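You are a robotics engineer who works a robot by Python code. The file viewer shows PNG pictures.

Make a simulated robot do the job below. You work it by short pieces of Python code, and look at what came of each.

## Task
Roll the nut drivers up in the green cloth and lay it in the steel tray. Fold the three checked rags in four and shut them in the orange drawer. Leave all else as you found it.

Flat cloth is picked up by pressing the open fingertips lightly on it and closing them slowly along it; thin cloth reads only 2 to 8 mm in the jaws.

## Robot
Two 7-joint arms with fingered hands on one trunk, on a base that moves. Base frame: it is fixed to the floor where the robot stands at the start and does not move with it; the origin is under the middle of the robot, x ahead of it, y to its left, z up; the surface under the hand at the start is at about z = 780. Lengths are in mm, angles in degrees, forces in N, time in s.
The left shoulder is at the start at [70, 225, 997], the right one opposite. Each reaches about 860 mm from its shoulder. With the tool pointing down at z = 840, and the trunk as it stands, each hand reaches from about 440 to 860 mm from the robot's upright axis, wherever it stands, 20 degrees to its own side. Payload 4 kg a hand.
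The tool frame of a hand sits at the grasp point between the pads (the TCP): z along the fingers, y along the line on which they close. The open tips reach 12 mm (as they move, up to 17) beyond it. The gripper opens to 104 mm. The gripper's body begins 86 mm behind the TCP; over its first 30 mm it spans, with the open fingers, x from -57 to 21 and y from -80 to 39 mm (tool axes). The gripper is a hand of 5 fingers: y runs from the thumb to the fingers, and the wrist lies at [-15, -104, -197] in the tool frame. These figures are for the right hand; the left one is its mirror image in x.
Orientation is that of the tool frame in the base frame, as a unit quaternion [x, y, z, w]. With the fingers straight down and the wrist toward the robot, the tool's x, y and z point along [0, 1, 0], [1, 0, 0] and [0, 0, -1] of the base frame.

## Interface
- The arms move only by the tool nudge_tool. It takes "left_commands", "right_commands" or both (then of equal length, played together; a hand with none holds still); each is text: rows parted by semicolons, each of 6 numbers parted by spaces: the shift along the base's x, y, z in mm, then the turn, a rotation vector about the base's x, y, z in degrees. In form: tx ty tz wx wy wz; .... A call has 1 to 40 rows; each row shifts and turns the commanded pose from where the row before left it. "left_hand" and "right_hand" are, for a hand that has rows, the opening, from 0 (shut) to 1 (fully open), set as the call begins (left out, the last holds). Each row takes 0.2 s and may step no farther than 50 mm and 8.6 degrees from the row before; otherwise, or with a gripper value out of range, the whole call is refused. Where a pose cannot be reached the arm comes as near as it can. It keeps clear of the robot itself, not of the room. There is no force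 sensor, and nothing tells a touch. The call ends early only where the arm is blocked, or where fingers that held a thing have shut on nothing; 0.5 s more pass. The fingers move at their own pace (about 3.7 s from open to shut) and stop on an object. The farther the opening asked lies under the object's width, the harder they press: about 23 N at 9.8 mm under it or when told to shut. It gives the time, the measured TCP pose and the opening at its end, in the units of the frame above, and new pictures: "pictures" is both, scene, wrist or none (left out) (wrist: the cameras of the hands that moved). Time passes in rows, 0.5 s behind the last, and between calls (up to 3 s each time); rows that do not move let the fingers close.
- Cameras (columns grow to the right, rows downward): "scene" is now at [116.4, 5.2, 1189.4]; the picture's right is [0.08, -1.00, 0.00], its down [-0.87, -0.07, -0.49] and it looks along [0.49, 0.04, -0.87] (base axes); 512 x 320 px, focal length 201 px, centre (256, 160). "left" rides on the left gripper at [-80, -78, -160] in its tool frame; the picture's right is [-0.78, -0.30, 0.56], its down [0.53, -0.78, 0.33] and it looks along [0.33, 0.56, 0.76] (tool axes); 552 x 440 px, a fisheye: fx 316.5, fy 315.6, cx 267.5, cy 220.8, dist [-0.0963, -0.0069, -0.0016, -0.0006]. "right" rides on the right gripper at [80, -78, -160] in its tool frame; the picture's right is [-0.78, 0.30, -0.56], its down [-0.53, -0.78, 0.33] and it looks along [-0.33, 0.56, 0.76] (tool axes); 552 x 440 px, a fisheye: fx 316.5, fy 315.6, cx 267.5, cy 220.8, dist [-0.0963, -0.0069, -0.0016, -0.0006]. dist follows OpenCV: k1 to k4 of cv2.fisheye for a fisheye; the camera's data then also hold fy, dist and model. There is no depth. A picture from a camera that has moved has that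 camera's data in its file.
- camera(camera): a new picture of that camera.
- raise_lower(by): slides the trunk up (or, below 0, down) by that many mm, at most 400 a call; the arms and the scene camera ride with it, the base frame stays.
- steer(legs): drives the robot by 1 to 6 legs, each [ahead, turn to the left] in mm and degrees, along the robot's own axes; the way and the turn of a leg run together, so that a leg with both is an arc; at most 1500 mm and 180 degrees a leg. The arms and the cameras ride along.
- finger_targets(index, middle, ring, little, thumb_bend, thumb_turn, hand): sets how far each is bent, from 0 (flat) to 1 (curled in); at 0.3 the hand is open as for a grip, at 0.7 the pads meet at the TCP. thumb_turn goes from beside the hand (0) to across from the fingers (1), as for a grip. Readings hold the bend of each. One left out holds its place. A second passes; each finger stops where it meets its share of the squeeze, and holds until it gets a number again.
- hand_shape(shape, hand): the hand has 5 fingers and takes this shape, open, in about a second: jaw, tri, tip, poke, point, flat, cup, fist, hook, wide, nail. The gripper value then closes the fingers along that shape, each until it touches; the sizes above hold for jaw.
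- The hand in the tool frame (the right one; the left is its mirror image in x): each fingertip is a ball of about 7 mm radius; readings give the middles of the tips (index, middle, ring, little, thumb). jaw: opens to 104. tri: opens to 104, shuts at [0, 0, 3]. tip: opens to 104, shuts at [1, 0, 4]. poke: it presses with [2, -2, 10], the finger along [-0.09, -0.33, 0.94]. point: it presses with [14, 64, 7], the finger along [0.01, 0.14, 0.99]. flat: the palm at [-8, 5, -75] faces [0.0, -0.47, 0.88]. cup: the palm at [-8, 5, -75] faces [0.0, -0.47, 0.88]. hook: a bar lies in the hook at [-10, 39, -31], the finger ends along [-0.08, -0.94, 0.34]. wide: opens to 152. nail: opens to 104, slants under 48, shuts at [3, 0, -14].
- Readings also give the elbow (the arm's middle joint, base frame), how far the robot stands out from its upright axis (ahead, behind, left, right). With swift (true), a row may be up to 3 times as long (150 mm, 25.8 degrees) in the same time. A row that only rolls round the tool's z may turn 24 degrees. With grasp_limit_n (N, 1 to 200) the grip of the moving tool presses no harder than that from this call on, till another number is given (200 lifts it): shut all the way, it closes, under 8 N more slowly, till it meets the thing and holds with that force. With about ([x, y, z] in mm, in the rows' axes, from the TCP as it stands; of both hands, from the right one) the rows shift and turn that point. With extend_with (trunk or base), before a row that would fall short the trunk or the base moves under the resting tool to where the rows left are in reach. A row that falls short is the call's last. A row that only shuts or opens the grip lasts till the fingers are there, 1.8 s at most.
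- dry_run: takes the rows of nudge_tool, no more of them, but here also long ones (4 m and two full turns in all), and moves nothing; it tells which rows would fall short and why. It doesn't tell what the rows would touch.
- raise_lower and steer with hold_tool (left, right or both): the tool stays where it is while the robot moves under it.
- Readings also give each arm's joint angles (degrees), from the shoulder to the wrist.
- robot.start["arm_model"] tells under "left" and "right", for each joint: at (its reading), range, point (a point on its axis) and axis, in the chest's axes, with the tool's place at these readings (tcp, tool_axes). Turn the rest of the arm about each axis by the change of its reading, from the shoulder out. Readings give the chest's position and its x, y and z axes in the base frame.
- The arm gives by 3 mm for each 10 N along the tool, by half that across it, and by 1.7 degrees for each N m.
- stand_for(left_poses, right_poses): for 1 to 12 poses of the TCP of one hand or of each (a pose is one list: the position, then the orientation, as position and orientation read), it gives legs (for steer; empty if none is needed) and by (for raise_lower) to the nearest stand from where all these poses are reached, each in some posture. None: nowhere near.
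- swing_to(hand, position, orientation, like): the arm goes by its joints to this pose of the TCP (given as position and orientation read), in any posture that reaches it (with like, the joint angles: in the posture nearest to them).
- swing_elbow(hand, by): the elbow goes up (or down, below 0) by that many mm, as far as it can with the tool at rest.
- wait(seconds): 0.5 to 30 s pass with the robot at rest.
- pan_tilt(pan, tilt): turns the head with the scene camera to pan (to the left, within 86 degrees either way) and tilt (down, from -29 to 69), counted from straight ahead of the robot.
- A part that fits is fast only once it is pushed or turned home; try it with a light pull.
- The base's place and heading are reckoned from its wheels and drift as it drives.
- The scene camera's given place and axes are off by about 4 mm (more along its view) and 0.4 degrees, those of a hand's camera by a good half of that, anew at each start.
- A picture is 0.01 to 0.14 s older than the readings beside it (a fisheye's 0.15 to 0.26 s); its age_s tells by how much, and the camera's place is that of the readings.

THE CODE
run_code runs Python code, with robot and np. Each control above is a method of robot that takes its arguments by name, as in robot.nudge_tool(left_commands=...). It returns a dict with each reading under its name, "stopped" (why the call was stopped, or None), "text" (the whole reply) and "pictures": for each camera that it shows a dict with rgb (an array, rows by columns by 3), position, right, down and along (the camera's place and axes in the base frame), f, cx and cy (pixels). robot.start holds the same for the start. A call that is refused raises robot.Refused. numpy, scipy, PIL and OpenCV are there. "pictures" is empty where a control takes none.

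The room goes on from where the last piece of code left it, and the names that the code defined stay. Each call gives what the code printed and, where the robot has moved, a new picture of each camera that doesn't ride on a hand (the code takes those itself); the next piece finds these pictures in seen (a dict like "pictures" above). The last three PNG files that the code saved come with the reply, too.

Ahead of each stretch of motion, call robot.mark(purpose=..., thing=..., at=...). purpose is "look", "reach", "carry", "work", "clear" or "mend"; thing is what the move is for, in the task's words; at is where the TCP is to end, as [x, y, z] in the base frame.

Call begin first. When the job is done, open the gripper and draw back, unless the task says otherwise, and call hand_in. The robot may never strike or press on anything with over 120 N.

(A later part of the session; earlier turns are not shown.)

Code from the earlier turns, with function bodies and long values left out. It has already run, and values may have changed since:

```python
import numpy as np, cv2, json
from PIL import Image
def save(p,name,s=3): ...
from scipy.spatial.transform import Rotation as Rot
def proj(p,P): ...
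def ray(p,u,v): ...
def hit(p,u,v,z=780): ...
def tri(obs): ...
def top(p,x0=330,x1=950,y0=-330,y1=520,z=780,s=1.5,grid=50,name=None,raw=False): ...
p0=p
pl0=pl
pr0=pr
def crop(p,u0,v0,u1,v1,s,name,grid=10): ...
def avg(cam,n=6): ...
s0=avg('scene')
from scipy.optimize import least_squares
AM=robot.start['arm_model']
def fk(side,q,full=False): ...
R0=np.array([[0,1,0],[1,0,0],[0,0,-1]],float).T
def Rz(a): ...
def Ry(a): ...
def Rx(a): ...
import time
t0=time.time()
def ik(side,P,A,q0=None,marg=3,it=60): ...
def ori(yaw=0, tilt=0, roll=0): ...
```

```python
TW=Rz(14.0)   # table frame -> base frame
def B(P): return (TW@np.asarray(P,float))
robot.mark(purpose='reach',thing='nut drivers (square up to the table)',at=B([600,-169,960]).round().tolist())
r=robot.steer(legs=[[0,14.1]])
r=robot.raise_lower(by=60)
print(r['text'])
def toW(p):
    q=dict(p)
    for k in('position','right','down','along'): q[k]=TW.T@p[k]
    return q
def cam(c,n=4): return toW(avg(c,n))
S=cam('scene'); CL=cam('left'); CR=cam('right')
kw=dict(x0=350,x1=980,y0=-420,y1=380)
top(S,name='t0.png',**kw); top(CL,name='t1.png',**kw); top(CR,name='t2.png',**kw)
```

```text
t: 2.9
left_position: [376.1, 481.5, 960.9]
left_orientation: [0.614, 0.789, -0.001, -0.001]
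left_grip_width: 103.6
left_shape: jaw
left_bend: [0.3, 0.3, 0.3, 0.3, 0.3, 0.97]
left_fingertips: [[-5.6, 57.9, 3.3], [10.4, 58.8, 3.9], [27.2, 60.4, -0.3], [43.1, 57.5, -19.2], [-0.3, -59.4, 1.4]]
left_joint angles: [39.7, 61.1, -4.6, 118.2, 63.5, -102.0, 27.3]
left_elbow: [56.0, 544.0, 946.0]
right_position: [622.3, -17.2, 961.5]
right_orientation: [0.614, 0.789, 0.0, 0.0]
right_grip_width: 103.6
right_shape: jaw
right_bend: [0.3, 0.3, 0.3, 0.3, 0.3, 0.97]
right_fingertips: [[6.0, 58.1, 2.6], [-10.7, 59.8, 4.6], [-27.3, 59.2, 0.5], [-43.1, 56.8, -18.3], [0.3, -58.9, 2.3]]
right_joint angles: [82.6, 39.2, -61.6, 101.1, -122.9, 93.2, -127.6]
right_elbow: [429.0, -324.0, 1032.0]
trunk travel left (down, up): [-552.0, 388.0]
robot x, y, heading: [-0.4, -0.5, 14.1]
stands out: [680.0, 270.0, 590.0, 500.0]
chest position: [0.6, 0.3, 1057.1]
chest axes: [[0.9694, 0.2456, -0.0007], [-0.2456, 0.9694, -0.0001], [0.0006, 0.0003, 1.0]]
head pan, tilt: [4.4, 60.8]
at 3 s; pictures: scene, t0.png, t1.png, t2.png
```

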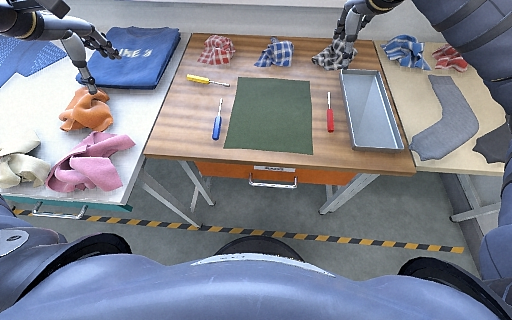

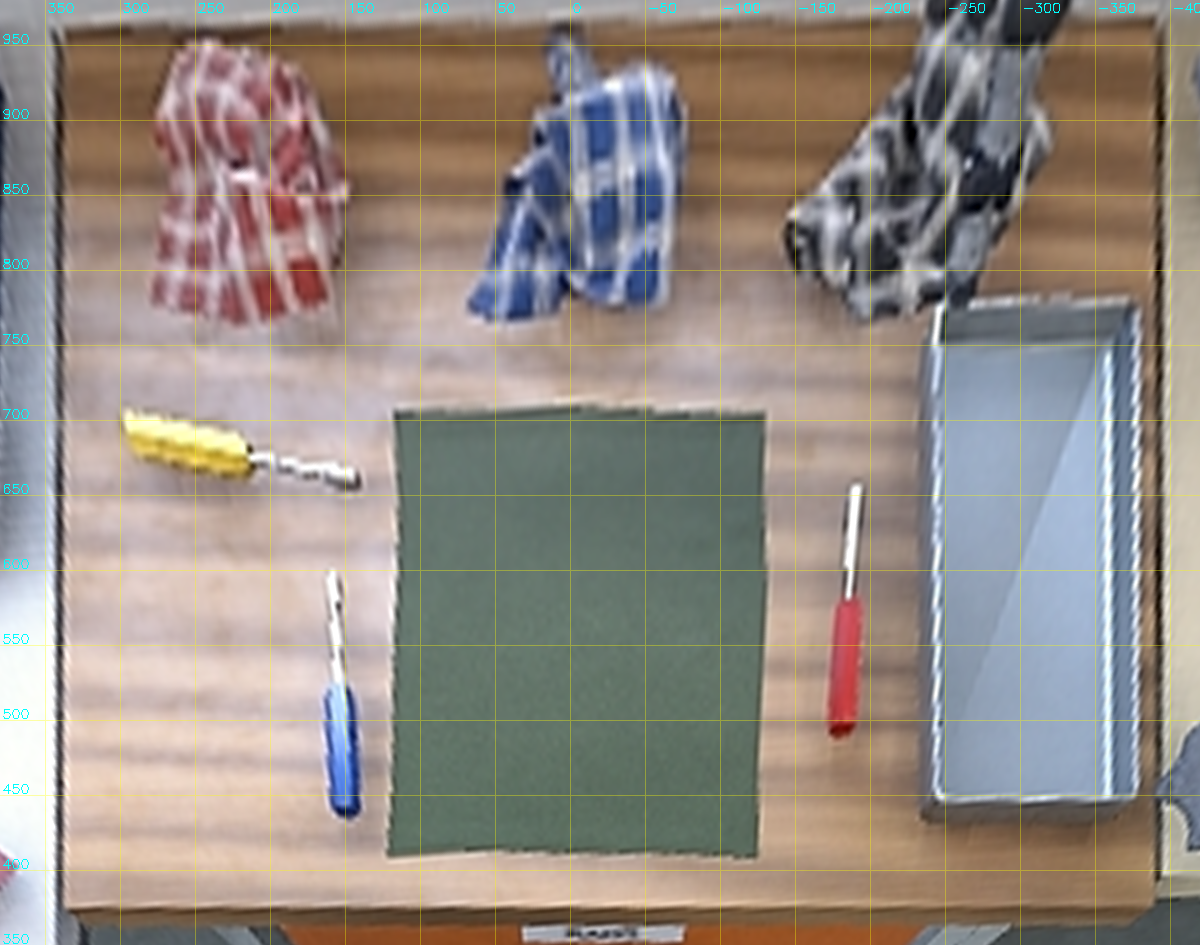

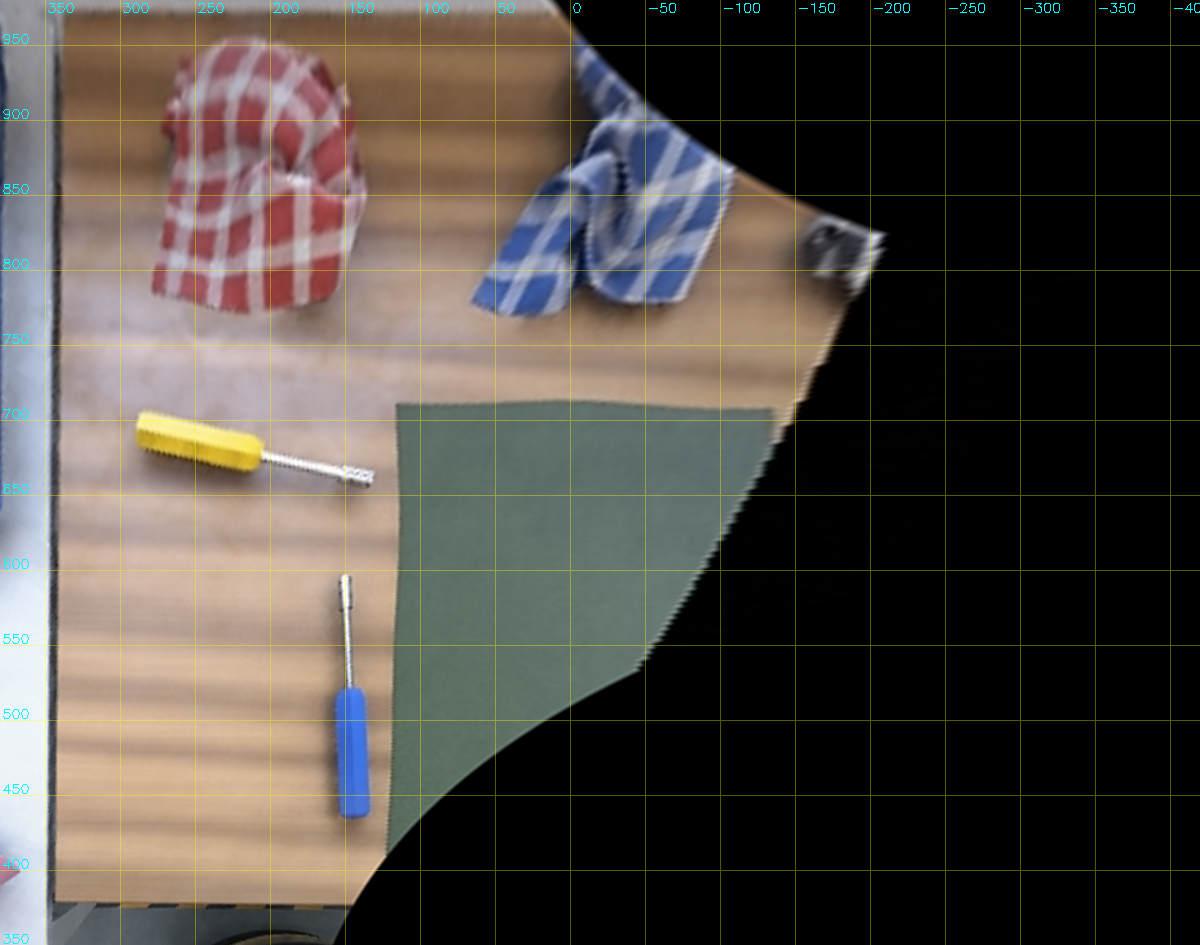

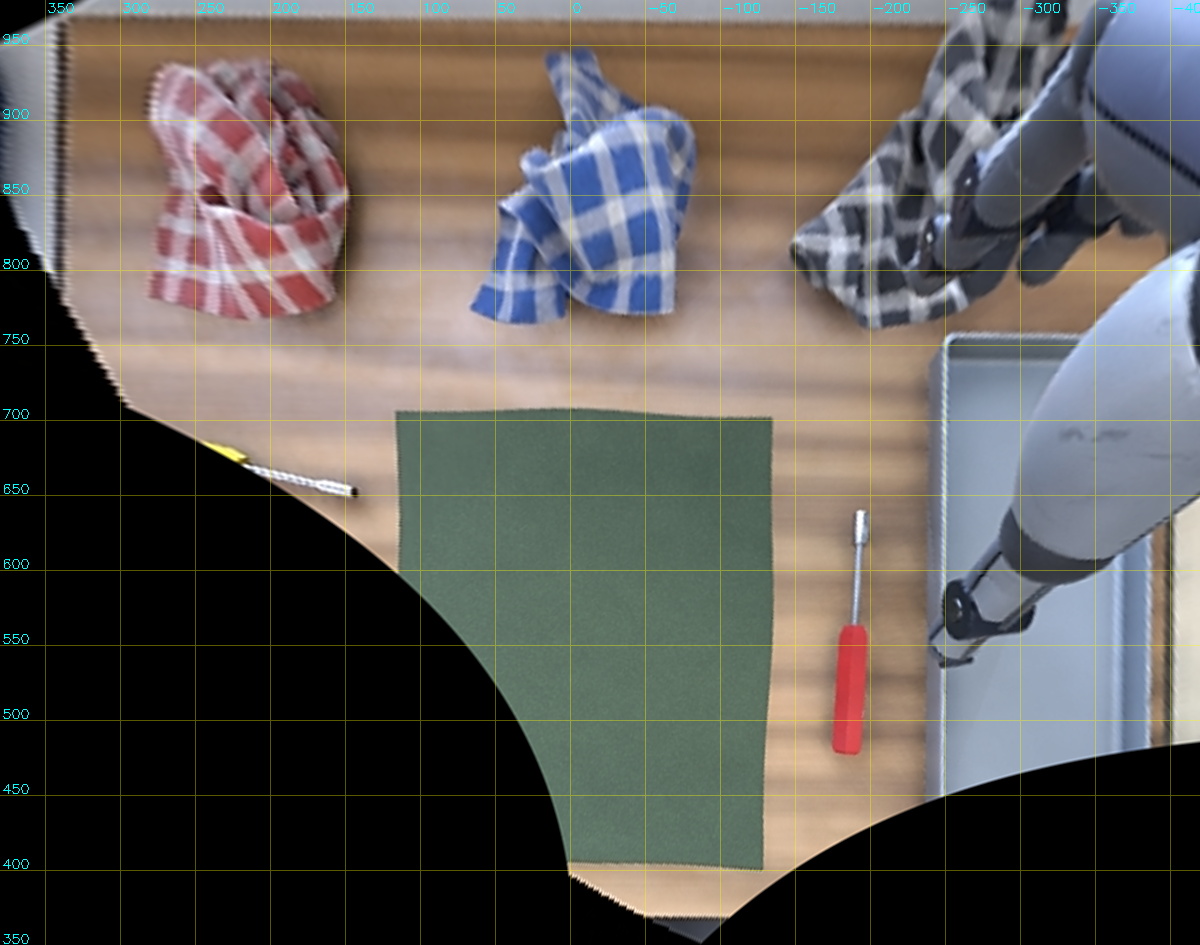

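```python
from scipy.interpolate import PchipInterpolator, CubicHermiteSpline
last=r
def meas(side,r=None):
    r=r or last
    P=TW.T@np.array(r[side+'_position']); A=TW.T@Rot.from_quat(r[side+'_orientation']).as_matrix()
    y,t,ro=Rot.from_matrix(A@R0.T).as_euler('ZYX',degrees=True)
    return np.r_[P,y,-t,ro]
CMD={s:meas(s) for s in('left','right')}
def path(start,keys,ease=True):
    # keys: list of (pose6, nrows)
    T=np.r_[0,np.cumsum([k[1] for k in keys])]; X=np.array([start]+[np.array(k[0],float) for k in keys])
    if len(keys)==1 and not ease:
        return np.array([X[0]+(X[1]-X[0])*i/T[-1] for i in range(1,T[-1]+1)])
    d=PchipInterpolator(T,X).derivative()(T)
    if ease:
        d[0]=0.5*(X[1]-X[0])/(T[1]-T[0]); d[-1]=0.3*(X[-1]-X[-2])/(T[-1]-T[-2])
    return CubicHermiteSpline(T,X,d)(np.arange(1,T[-1]+1))
def rows(start,poses):
    out=[]; prev=start; mx=[0,0]
    for q in poses:
        dp=TW@(q[:3]-prev[:3]); w=TW@Rot.from_matrix(ori(*q[3:])@ori(*prev[3:]).T).as_rotvec(degrees=True)
        mx=[max(mx[0],np.linalg.norm(dp)),max(mx[1],np.linalg.norm(w))]
        out.append(' '.join('%.2f'%x for x in np.r_[dp,w])); prev=q
    return '; '.join(out),mx
def build(L,R,ease=True):
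    ps={}
    for s,k in(('left',L),('right',R)):
        if k is None: continue
        ps[s]=k if isinstance(k,np.ndarray) else path(CMD[s],k,ease)
    n=max(len(x) for x in ps.values()); kw={}; mxs={}
    for s in ps:
        ps[s]=np.vstack([ps[s]]+[ps[s][-1:]]*(n-len(ps[s])))
        kw[s+'_commands'],mxs[s]=rows(CMD[s],ps[s])
    return ps,kw,mxs
def dry(L=None,R=None,ease=True):
    ps,kw,mxs=build(L,R,ease); print({k:np.round(v,1) for k,v in mxs.items()})
    print(robot.dry_run(**kw)['text'])
def show(r=None):
    r=r or last
    print('t',r['t'],'stopped',r['stopped'],'chest z',r['chest position'][2])
    for s in('left','right'):
        print(' ',s,meas(s,r).round(1).tolist(),'err',(meas(s,r)-CMD[s]).round(1).tolist(),'w',r[s+'_grip_width'],'q',np.round(r[s+'_joint angles']).tolist())
def go(L=None,R=None,lh=None,rh=None,ease=True,quiet=False,**k):
    global last
    ps,kw,mxs=build(L,R,ease)
    if lh is not None: kw['left_hand']=float(np.clip(lh/104,0,1))
    if rh is not None: kw['right_hand']=float(np.clip(rh/104,0,1))
    last=robot.nudge_tool(**kw,**k)
    for s in ps: CMD[s]=ps[s][-1].copy()
    if not quiet or last['stopped']: show()
    if last['stopped']:
        print(last['text'])
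        for s in ps: CMD[s]=meas(s)
        raise RuntimeError('stopped')
    return last
def mark(purpose,thing,P): robot.mark(purpose=purpose,thing=thing,at=B(np.array(P[:3],float)).round().tolist())
def hold(s,n): return [(CMD[s].copy(),n)]
print(CMD)
a=top(CL,400,740,100,320,z=791,s=3,grid=20); b=top(toW(pl0),400,740,100,320,z=791,s=3,grid=20)
Image.fromarray(np.hstack([a,b])).save('a.png')
a=top(CR,440,680,-260,-110,z=791,s=4,grid=20); b=top(toW(pr0),440,680,-260,-110,z=791,s=4,grid=20)
Image.fromarray(np.hstack([a,b])).save('b.png')
dry(L=[((678,232,860,-11,0,0),12)],R=[((520,-183,860,88,0,0),15)])
```

```text
{'left': array([ 4.81413615e+02,  3.76210567e+02,  9.60900000e+02,  2.19902542e-01,
       -1.60849537e-01,  2.00632527e-02]), 'right': array([ 5.99653974e+02, -1.67237082e+02,  9.61500000e+02,  2.19874380e-01,
       -0.00000000e+00,  0.00000000e+00])}
{'left': array([28.6,  1.2]), 'right': array([11.3,  7.6])}
right hand would fall short: row 8, 9, 10, 11, 12, 13, 14, 15 (row 8: joint 7 at its end (1 is at the shoulder); short by 11.0 mm and 7.0 degrees; another posture of the arm reaches the last pose; with extend_with the robot looks for a place from which the rows are in reach)
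left fingertips at the last pose, as now bent (base frame): [[659.0, 385.0, 858.0], [660.0, 402.0, 857.0], [660.0, 420.0, 861.0], [656.0, 434.0, 880.0], [542.0, 385.0, 859.0]]
right fingertips at the last pose, as now bent (base frame): [[530.0, 4.0, 858.0], [547.0, 8.0, 857.0], [563.0, 12.0, 861.0], [578.0, 13.0, 880.0], [560.0, -109.0, 859.0]]
at 3 s; pictures: scene, a.png, b.png
```

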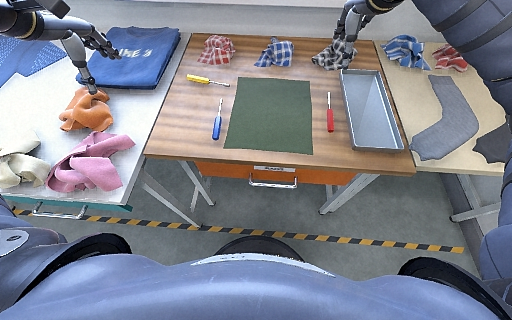

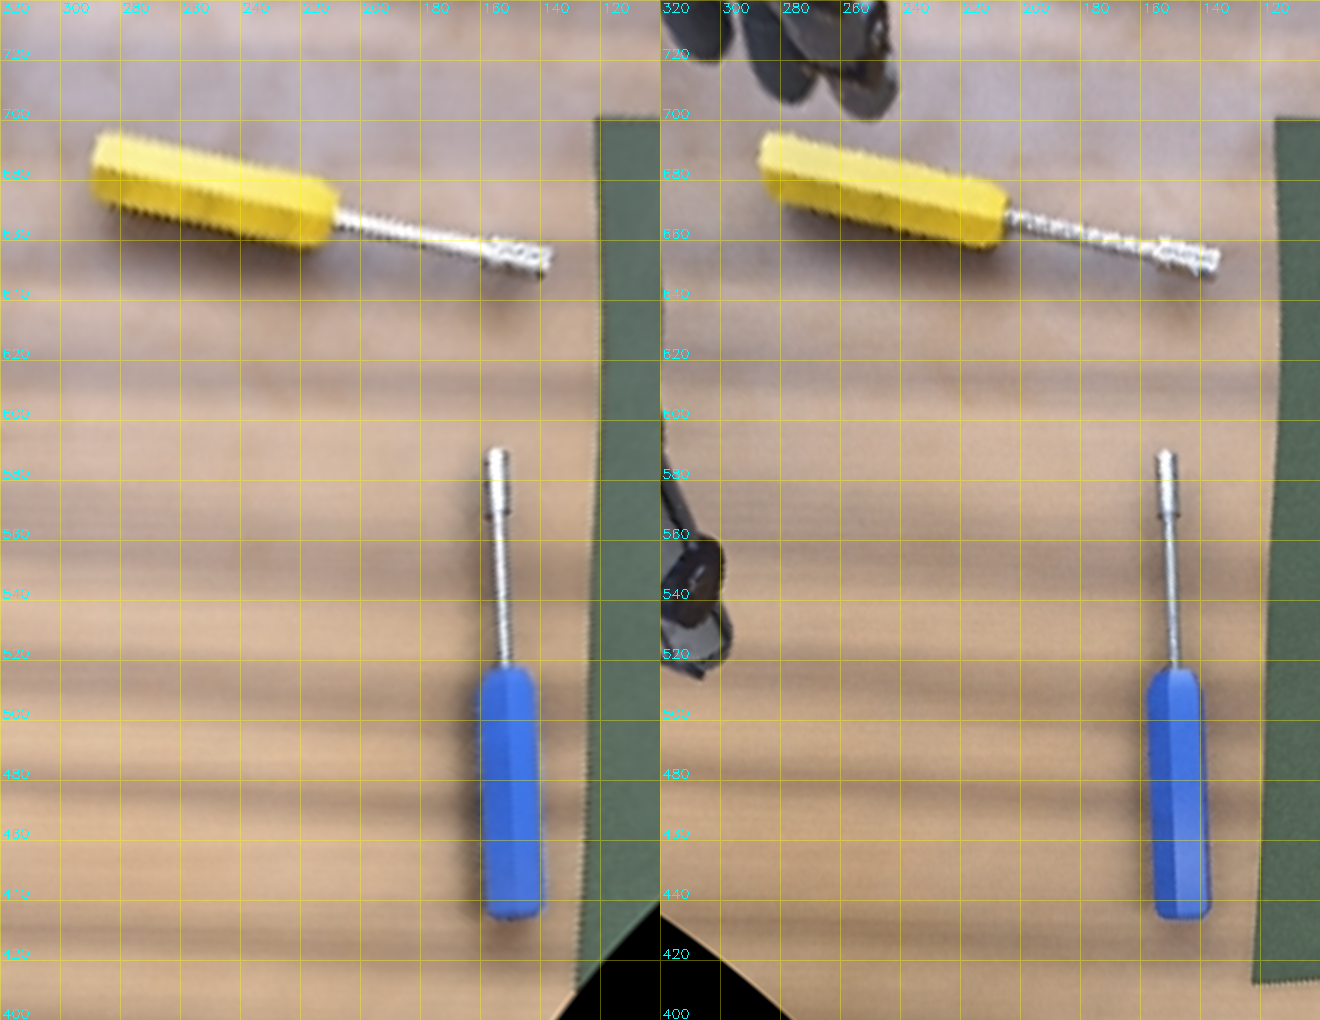

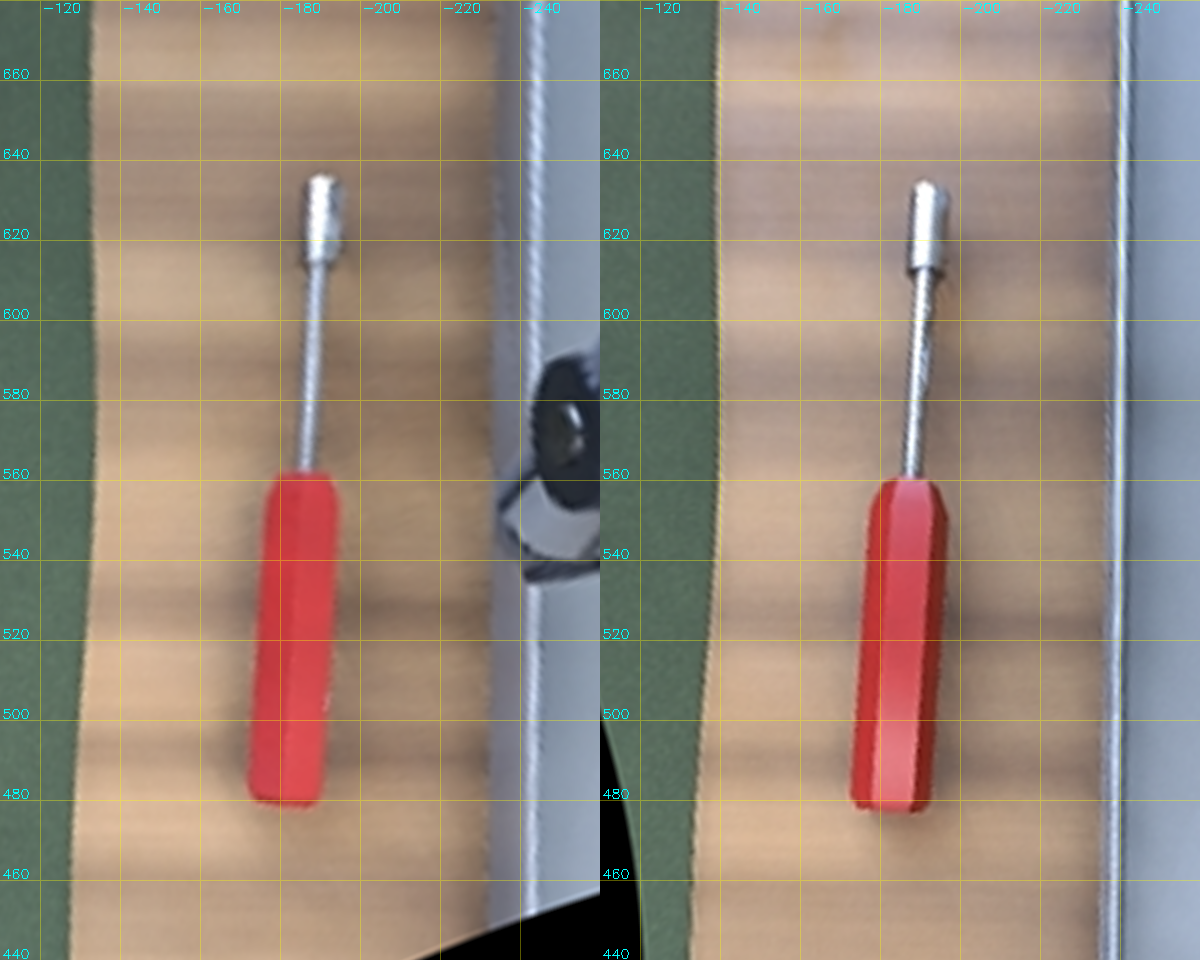

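```python
def quatB(p6): return Rot.from_matrix(TW@ori(*p6[3:])).as_quat().tolist()
tgt=np.array([526,-185,900,86.7,0,0.])
q,e=ik('right',tgt[:3]-[0,0,1057],ori(*tgt[3:]),q0=[45,40,-30,100,70,-90,-30]); print(q.round(),e)
mark('reach','red nut driver',tgt)
try:
    last=robot.swing_to(hand='right',position=B(tgt[:3]).tolist(),orientation=quatB(tgt),like=q.tolist())
    CMD['right']=meas('right'); show()
except robot.Refused as ex: print('refused',ex)
```

```text
[  56.   35.  -28.   93.   88. -102.  -42.] 0.009174933721347043
t 8.4 stopped None chest z 1056.7
  left [480.9, 376.1, 961.6, 0.2, -0.2, 0.0] err [-0.5, -0.1, 0.7, 0.0, 0.0, 0.0] w 103.6 q [40.0, 61.0, -5.0, 118.0, 64.0, -102.0, 27.0]
  right [526.5, -185.1, 899.8, 86.8, 0.0, 0.2] err [0.0, 0.0, 0.0, 0.0, 0.0, 0.0] w 103.6 q [58.0, 37.0, -31.0, 92.0, 90.0, -100.0, -42.0]
at 8 s; pictures: scene
```

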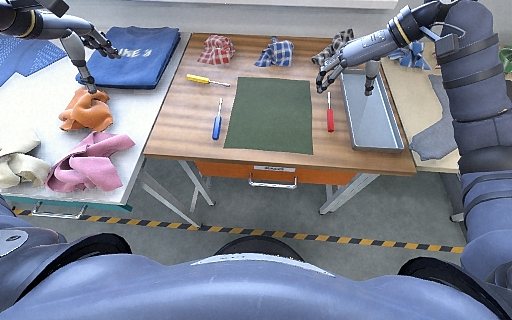

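```python
mark('reach','yellow and red nut drivers',(672,234,835))
go(L=[((672,234,835,-12.2,0,0),13)],R=[((526,-185,835,86.7,0,0),13)],lh=44,rh=44)
print(last['left_fingertips'],last['right_fingertips'],last['left_bend'])
CL=cam('left'); CR=cam('right')
def tipsW(side,r=None):
    r=r or last; m=meas(side,r); return m[:3]+np.array(r[side+'_fingertips'])@ori(*m[3:]).T
def ann(p,pts,s=2,name=None,col=(0,255,0)):
    im=cv2.resize(p['rgb'],None,fx=s,fy=s,interpolation=cv2.INTER_CUBIC)
    for P in pts:
        u,v=proj(p,np.array(P,float)); cv2.circle(im,(int((u+.5)*s),int((v+.5)*s)),3,col,-1)
    if name: Image.fromarray(im).save(name)
    return im
ann(CL,list(tipsW('left'))+[(672,234,789)],name='a.png'); ann(CR,list(tipsW('right'))+[(526,-185,789)],name='b.png')
a=top(CL,600,760,110,310,z=789,s=4,grid=20); b=top(CR,480,640,-260,-110,z=789,s=4,grid=20)
Image.fromarray(np.hstack([a,b])).save('c.png')
```

```text
t 11.5 stopped None chest z 1056.9
  left [671.6, 233.0, 835.4, -12.1, 0.1, -0.1] err [-0.4, -1.0, 0.4, 0.1, 0.1, -0.1] w 42.2 q [55.0, 31.0, -35.0, 83.0, 43.0, -80.0, 14.0]
  right [525.4, -184.8, 834.9, 86.8, -0.0, -0.3] err [-0.6, 0.2, -0.1, 0.1, -0.0, -0.3] w 44.0 q [50.0, 38.0, -32.0, 94.0, 87.0, -94.0, -47.0]
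[[-5.8, 28.7, 3.8], [11.5, 28.7, 4.3], [27.1, 29.2, -0.2], [43.6, 31.7, -11.7], [-0.3, -30.0, 2.9]] [[6.1, 29.1, 3.7], [-10.7, 29.8, 3.9], [-27.0, 29.9, 0.2], [-43.4, 31.8, -12.4], [0.0, -29.6, 3.2]] [0.53, 0.53, 0.53, 0.53, 0.54, 1.0]
at 11 s; pictures: scene, a.png, b.png, c.png
```

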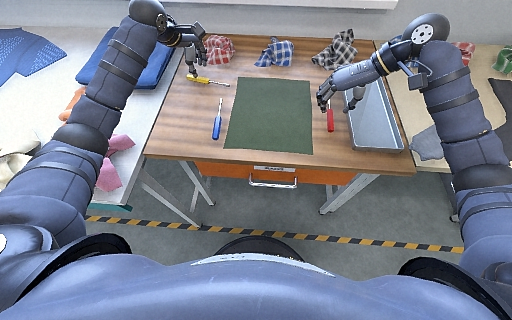

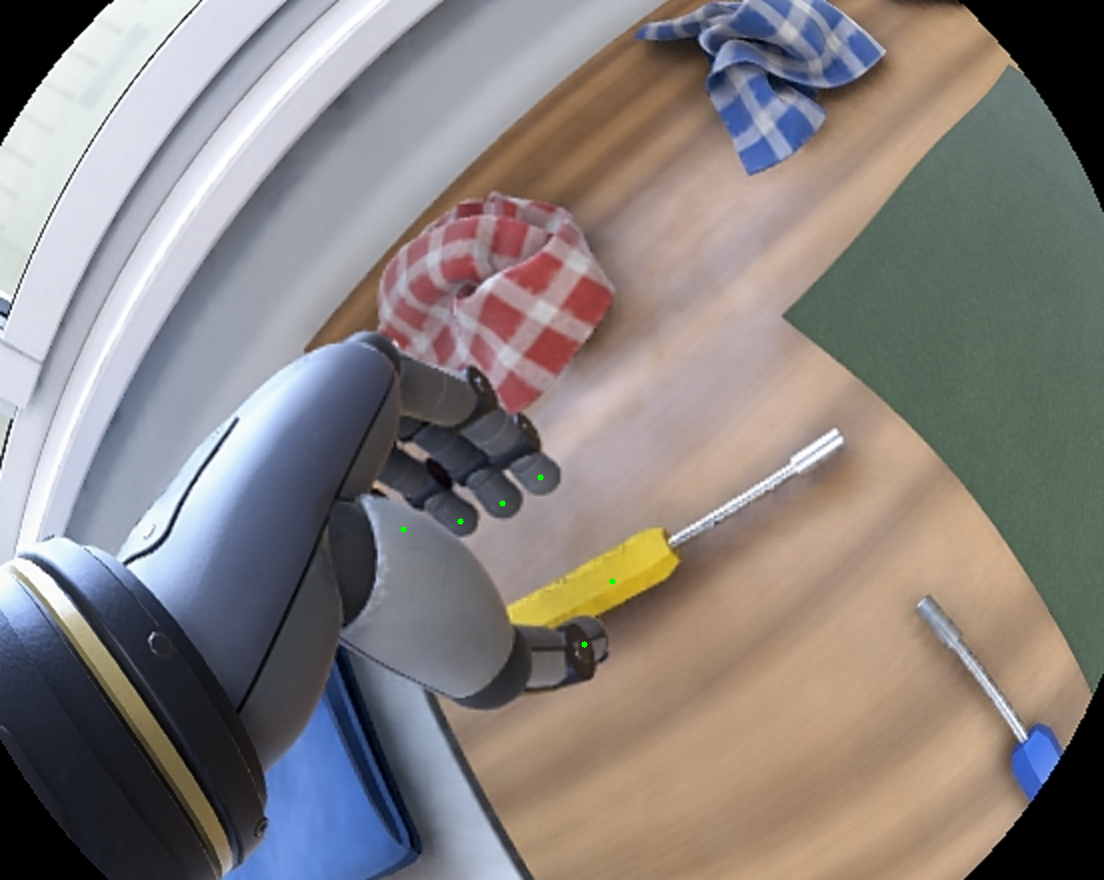

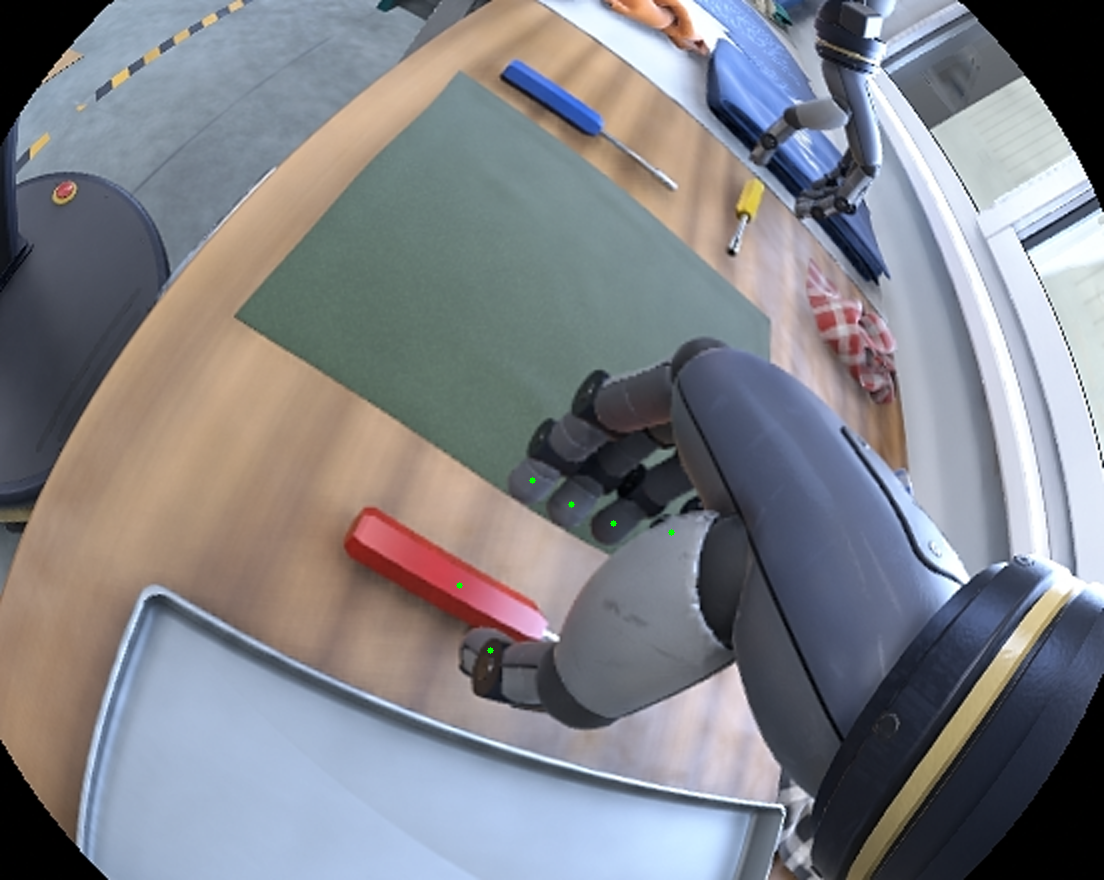

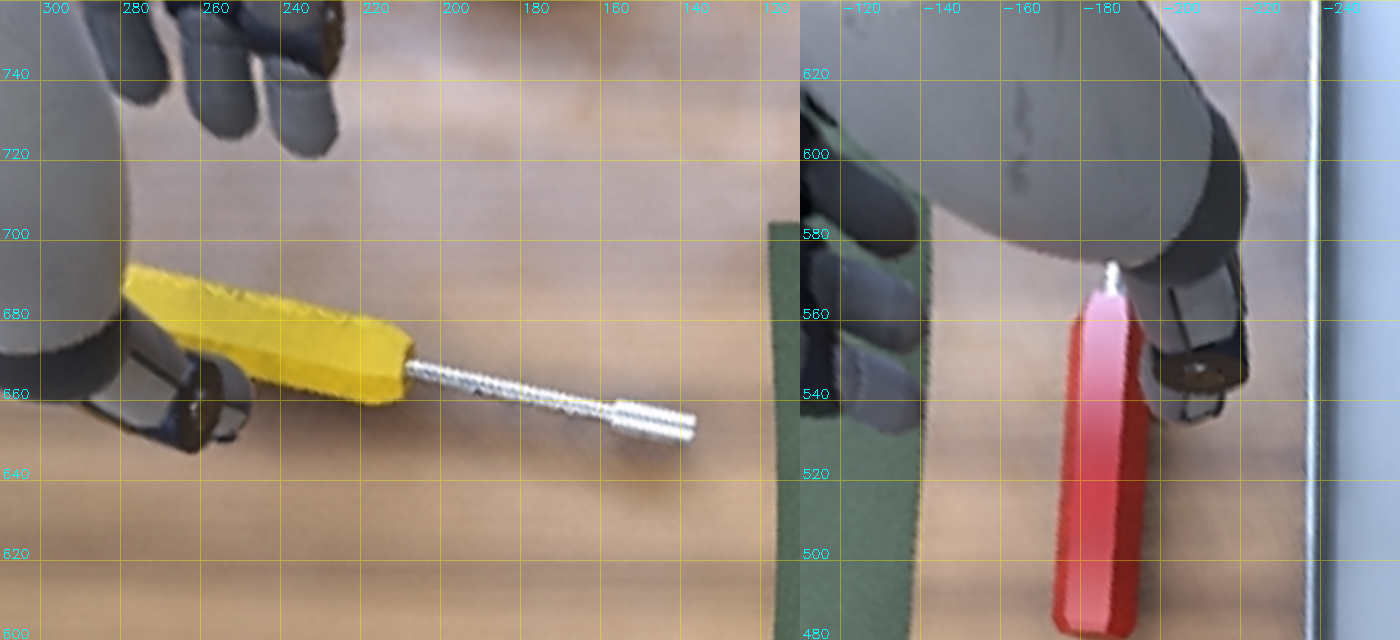

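```python
PICS=[('s0',toW(s0)),('pl0',toW(pl0)),('pr0',toW(pr0)),('S',S),('CL',CL),('CR',CR)]
def corner(p,P):
    uv=proj(p,np.array(P,float))
    if not(8<uv[0]<p['rgb'].shape[1]-8 and 8<uv[1]<p['rgb'].shape[0]-8): return None
    g=p['rgb'][...,0].astype(np.float32)
    c=cv2.cornerSubPix(g,np.array([[uv]],np.float32),(6,6),(-1,-1),(3,50,.01))[0,0]
    if np.allclose(c,uv,atol=1e-3): return None
    return c
for P in [(708,116,781),(703,-135,781),(408,121,781),(402,-128,781)]:
    obs=[]
    for n,p in PICS:
        c=corner(p,P)
        if c is not None: obs.append((p,*c)); print('  ',n,c,hit(p,*c,z=781).round(1))
    print(P,tri(obs))
```

```text
s0 [181.52428   67.884094] [704.2 113.8 781. ]
   pl0 [343.04095 125.94278] [709.8 112.4 781. ]
   S [237.47775   76.267105] [705.6 118.  781. ]
   CL [390.1711  157.52573] [709.4 115.7 781. ]
   CR [385.15314 159.64233] [706.1 112.5 781. ]
(708, 116, 781) (array([708.6, 115.3, 779.8]), array([1.7, 3.3, 3.3, 1.4, 0.6]))
   s0 [258.99622  59.84925] [ 703.2 -132.3  781. ]
   pl0 [445.22333   26.739622] [ 705.5 -138.3  781. ]
   pr0 [ 91.21321 111.07778] [ 699.1 -137.3  781. ]
   S [309.3295    80.436066] [ 704.4 -130.3  781. ]
   CL [507.21054   30.563282] [ 702.9 -144.7  781. ]
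(703, -135, 781) (array([ 699.7, -133.4,  784.6]), array([2. , 2.1, 5.1, 4.1, 3.4]))
   s0 [178.48026 146.7302 ] [406.9 117.5 781. ]
   pl0 [526.75385 311.2769 ] [410.  120.3 781. ]
   S [222.55585 148.14824] [407.9 121.9 781. ]
   CR [228.86395  34.83953] [405.9 117.5 781. ]
(408, 121, 781) (array([408. , 120. , 779.7]), array([1.9, 1.7, 2.2, 2.3]))
   s0 [278.3286  133.09656] [ 406.7 -129.5  781. ]
   S [312.69843 154.6587 ] [ 407.  -125.1  781. ]
   CR [116.27538 157.78842] [ 401.9 -131.2  781. ]
(402, -128, 781) (array([ 404.6, -128.3,  781.6]), array([1.5, 3.9, 4. ]))
at 11 s; pictures: none, as the robot has not moved
```

```python
mark('reach','yellow and red nut drivers',(673,234,793))
go(L=[((673,234,793,-12.2,0,0),5)],R=[((526,-185,793,86.7,0,0),5)],lh=40,rh=40)
go(L=hold('left',6),R=hold('right',6),lh=0,rh=0,grasp_limit_n=15)
print(last['left_fingertips'],last['right_fingertips'])
mark('carry','red nut driver',(485,25,797))
go(L=[((670,234,830,-10,0,0),4),((600,235,860,-1.4,0,0),8)],R=[((524,-180,835,82,0,0),4),((490,0,835,10,0,0),11),((485,25,812,-1.4,0,0),4)])
CL=cam('left'); CR=cam('right')
ann(CL,[],name='a.png'); ann(CR,[(485,v,790) for v in range(-90,81,20)],name='b.png')
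```

```text
t 12.9 stopped None chest z 1056.9
  left [672.1, 234.0, 793.8, -12.1, 0.1, -0.1] err [-0.9, -0.0, 0.8, 0.1, 0.1, -0.1] w 40.3 q [51.0, 31.0, -35.0, 82.0, 42.0, -75.0, 14.0]
  right [525.4, -185.1, 792.9, 86.8, -0.0, -0.3] err [-0.6, -0.1, -0.1, 0.1, -0.0, -0.3] w 40.3 q [45.0, 38.0, -32.0, 92.0, 84.0, -90.0, -51.0]
t 15.4 stopped None chest z 1056.9
  left [672.0, 233.9, 794.1, -12.1, 0.1, -0.1] err [-1.0, -0.1, 1.1, 0.1, 0.1, -0.1] w 12.6 q [51.0, 31.0, -35.0, 82.0, 42.0, -76.0, 14.0]
  right [526.0, -185.2, 792.8, 86.7, -0.0, -0.3] err [0.0, -0.2, -0.2, -0.0, -0.0, -0.3] w 14.8 q [45.0, 38.0, -33.0, 92.0, 84.0, -90.0, -51.0]
[[-6.2, 12.3, 3.8], [10.6, 12.5, 4.0], [27.0, 9.6, 1.1], [42.0, 9.2, -11.9], [-1.7, -16.7, 3.6]] [[4.5, 14.8, 2.8], [-10.8, 13.8, 4.0], [-28.4, 11.6, 1.6], [-43.2, 10.9, -11.8], [2.0, -15.5, 3.2]]
t 19.7 stopped None chest z 1056.3
  left [599.9, 234.2, 861.1, -1.7, 0.3, -0.2] err [-0.1, -0.8, 1.1, -0.3, 0.3, -0.2] w 12.6 q [50.0, 37.0, -32.0, 104.0, 38.0, -93.0, 32.0]
  right [485.3, 25.3, 811.6, -1.7, -0.0, -0.2] err [0.3, 0.3, -0.4, -0.3, -0.0, -0.2] w 15.2 q [53.0, 9.0, -62.0, 112.0, 19.0, -111.0, 69.0]
at 20 s; pictures: scene, a.png, b.png
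```

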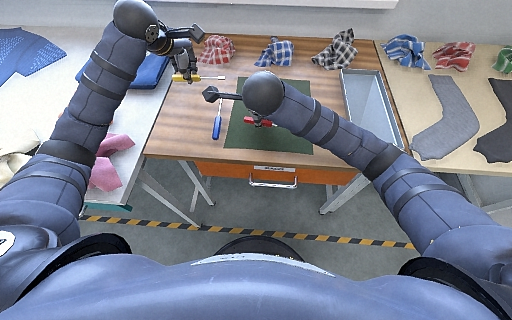

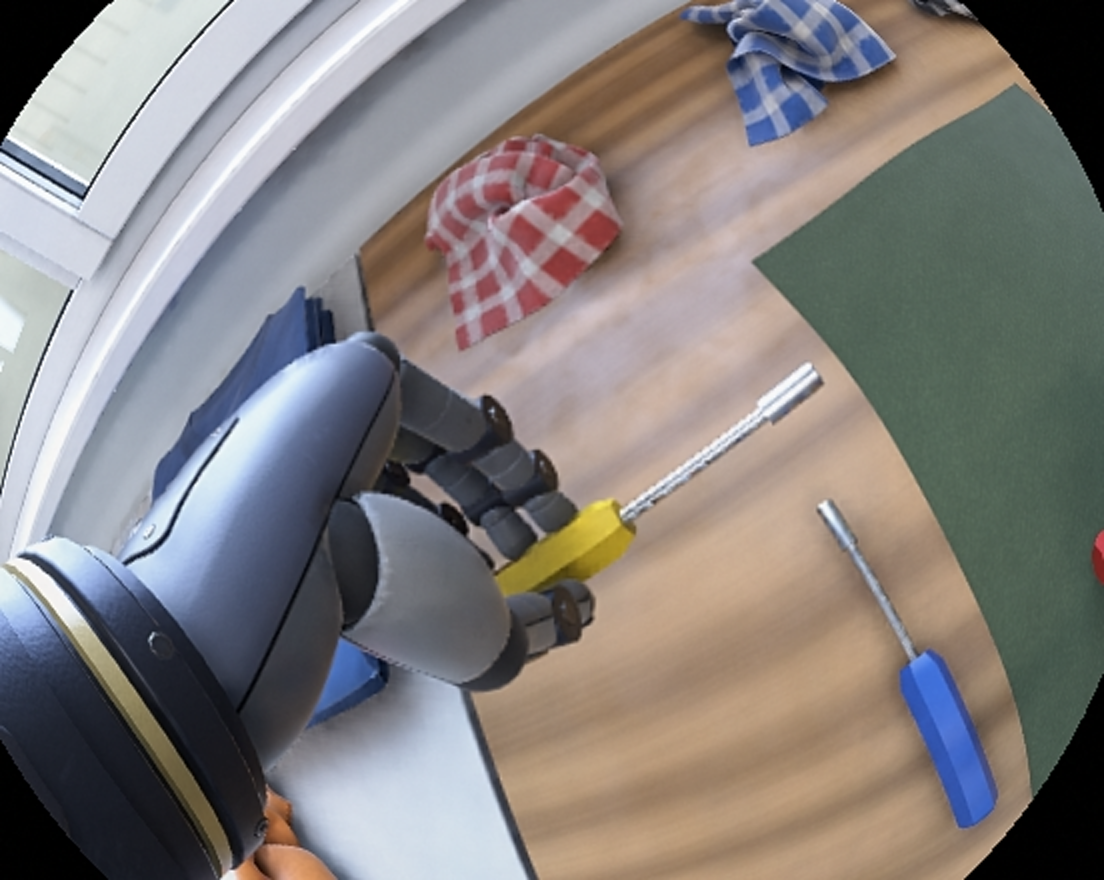

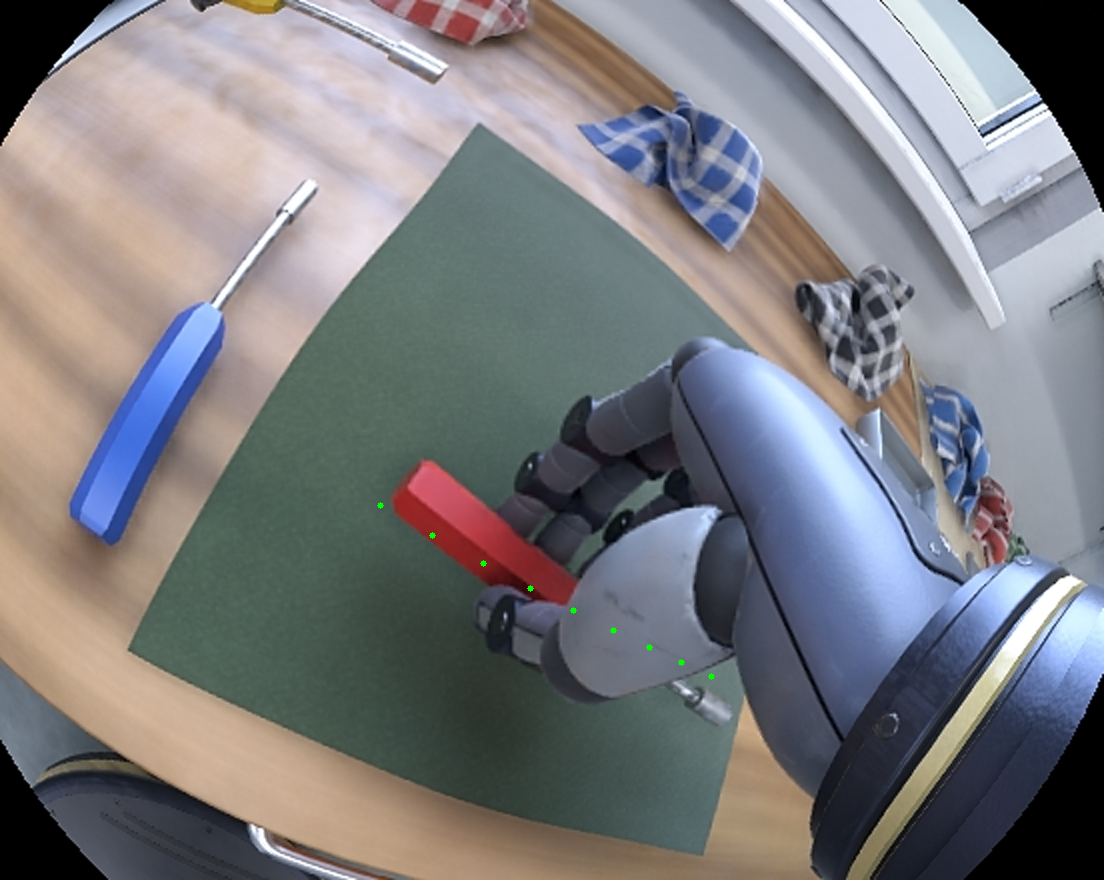

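```python
S=cam('scene')
a=top(CL,540,680,110,310,z=857,s=4,grid=20); b=top(CR,400,540,-110,90,z=808,s=4,grid=20)
Image.fromarray(np.hstack([a,b])).save('c.png')
print('yellow tip',tri([(CL,816/2,372/2),(CR,443/2,72/2)]),'yellow neck',tri([(CL,624/2,516/2),(CR,283/2,-2/2)]))
crop(S,160,50,340,160,7,'a.png')
print(last['right_fingertips'],last['left_fingertips'])
```

```text
yellow tip (array([602.8, 135.9, 856. ]), array([0.9, 0.9])) yellow neck (array([600.8, 210.5, 852.7]), array([2., 2.]))
[[5.3, 15.8, 3.5], [-10.8, 13.8, 4.0], [-28.5, 10.8, 0.6], [-43.2, 10.9, -11.8], [-0.2, -14.8, 3.4]] [[-5.6, 11.9, 4.0], [10.6, 12.5, 4.0], [27.8, 9.4, 1.0], [42.0, 9.2, -11.9], [0.4, -17.2, 3.4]]
at 20 s; pictures: c.png, a.png
```

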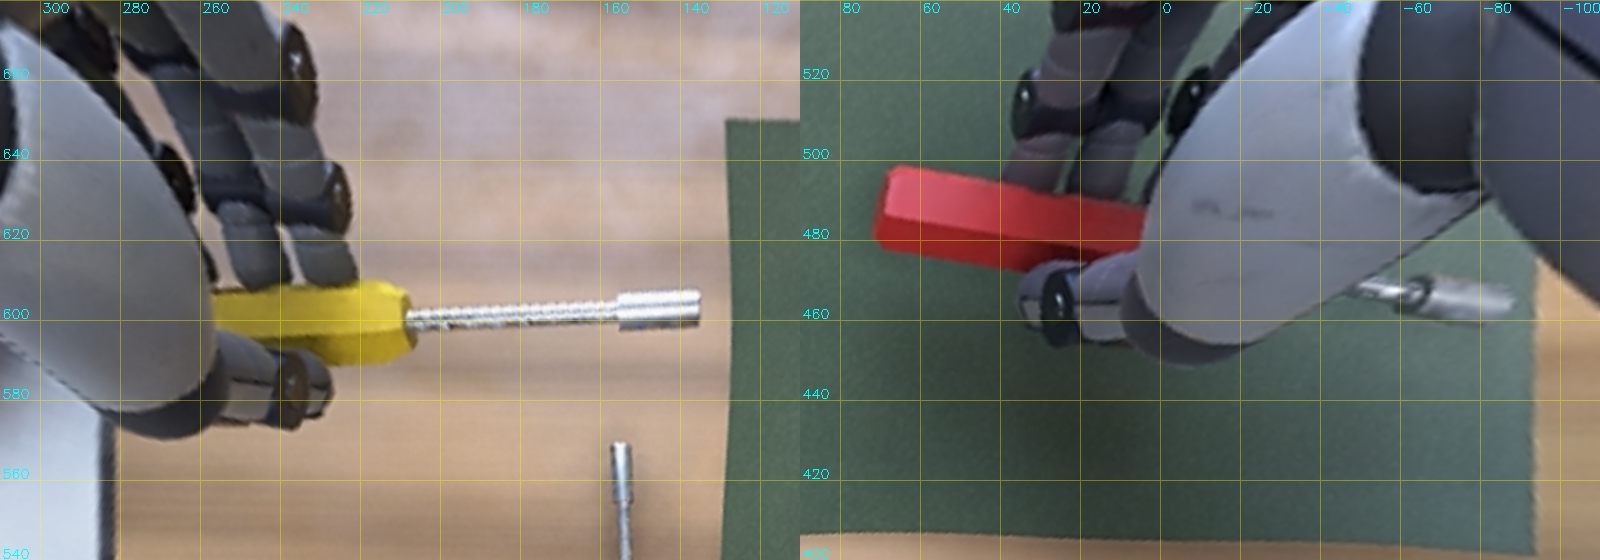

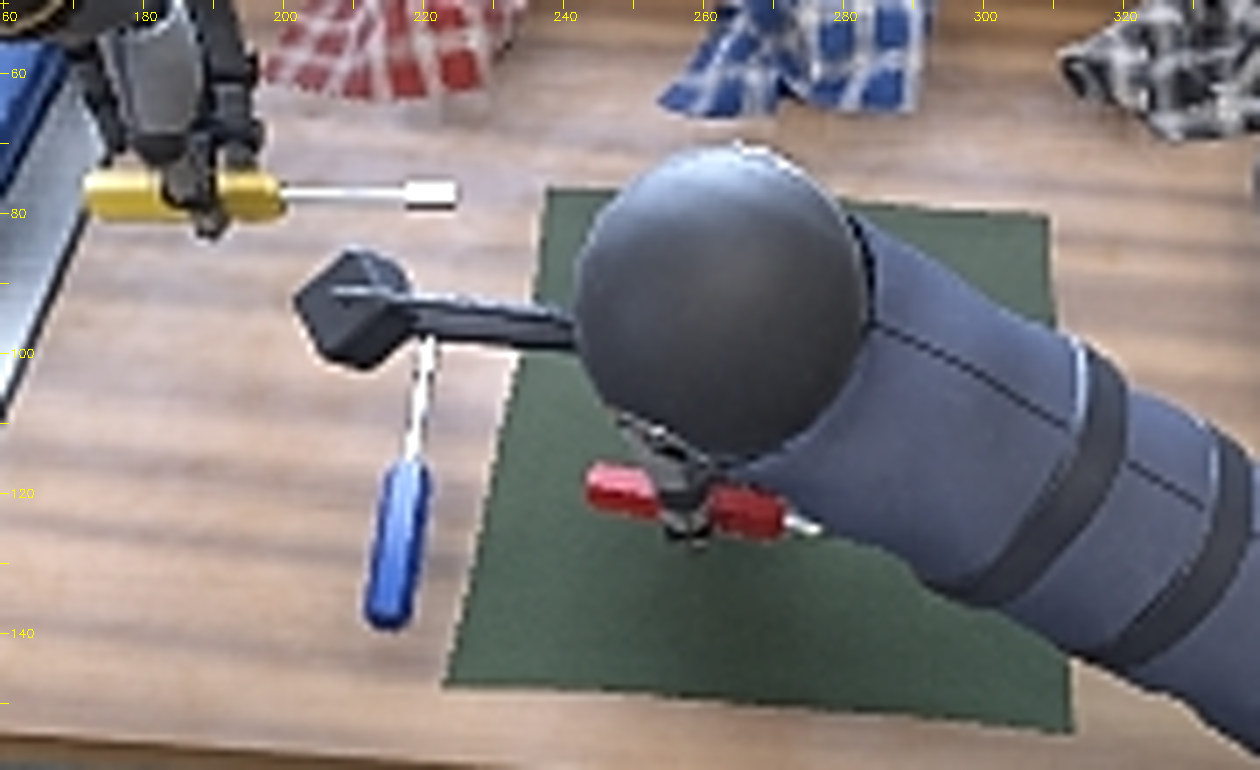

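```python
mark('carry','red nut driver',(485,25,795))
go(R=[((485,25,795,5.6,0,0),4)],quiet=True)
mark('clear','red nut driver',(480,-200,860))
go(R=hold('right',2),rh=32,quiet=True)
mark('carry','yellow nut driver',(509,14,825))
Lk=[((600,235,860,-1.4,0,0),4),((520,40,845,-5,-22,0),11),((509,14,822,-5.4,-28,0),4)]
Rk=[((485,22,830,6,0,0),3),((470,-200,860,20,0,0),10)]
dry(L=Lk,R=Rk)
go(L=Lk,R=Rk)
CL=cam('left'); CR=cam('right')
ann(CL,[],name='a.png'); ann(CR,[],name='b.png')
a=top(CL,440,580,-110,110,z=790,s=3,grid=20); b=top(CR,440,580,-110,110,z=790,s=3,grid=20)
Image.fromarray(np.hstack([a,b])).save('c.png')
```

```text
{'left': array([26.5,  2.7]), 'right': array([31.3,  1.9])}
every row is in reach
left fingertips at the last pose, as now bent (base frame): [[499.0, 131.0, 814.0], [497.0, 148.0, 814.0], [495.0, 164.0, 818.0], [497.0, 180.0, 829.0], [474.0, 133.0, 828.0]]
right fingertips at the last pose, as now bent (base frame): [[520.0, -63.0, 856.0], [529.0, -77.0, 856.0], [540.0, -90.0, 860.0], [550.0, -102.0, 873.0], [484.0, -94.0, 857.0]]
t 26.4 stopped None chest z 1057.0
  left [508.3, 13.2, 822.5, -5.6, -27.5, -0.4] err [-0.7, -0.8, 0.5, -0.2, 0.5, -0.4] w 12.6 q [72.0, 16.0, -68.0, 90.0, 63.0, -102.0, 60.0]
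  right [470.0, -199.5, 860.3, 19.5, 0.2, -0.3] err [-0.0, 0.5, 0.3, -0.5, 0.2, -0.3] w 31.4 q [46.0, 55.0, -38.0, 130.0, 55.0, -86.0, 38.0]
at 26 s; pictures: scene, a.png, b.png, c.png
```

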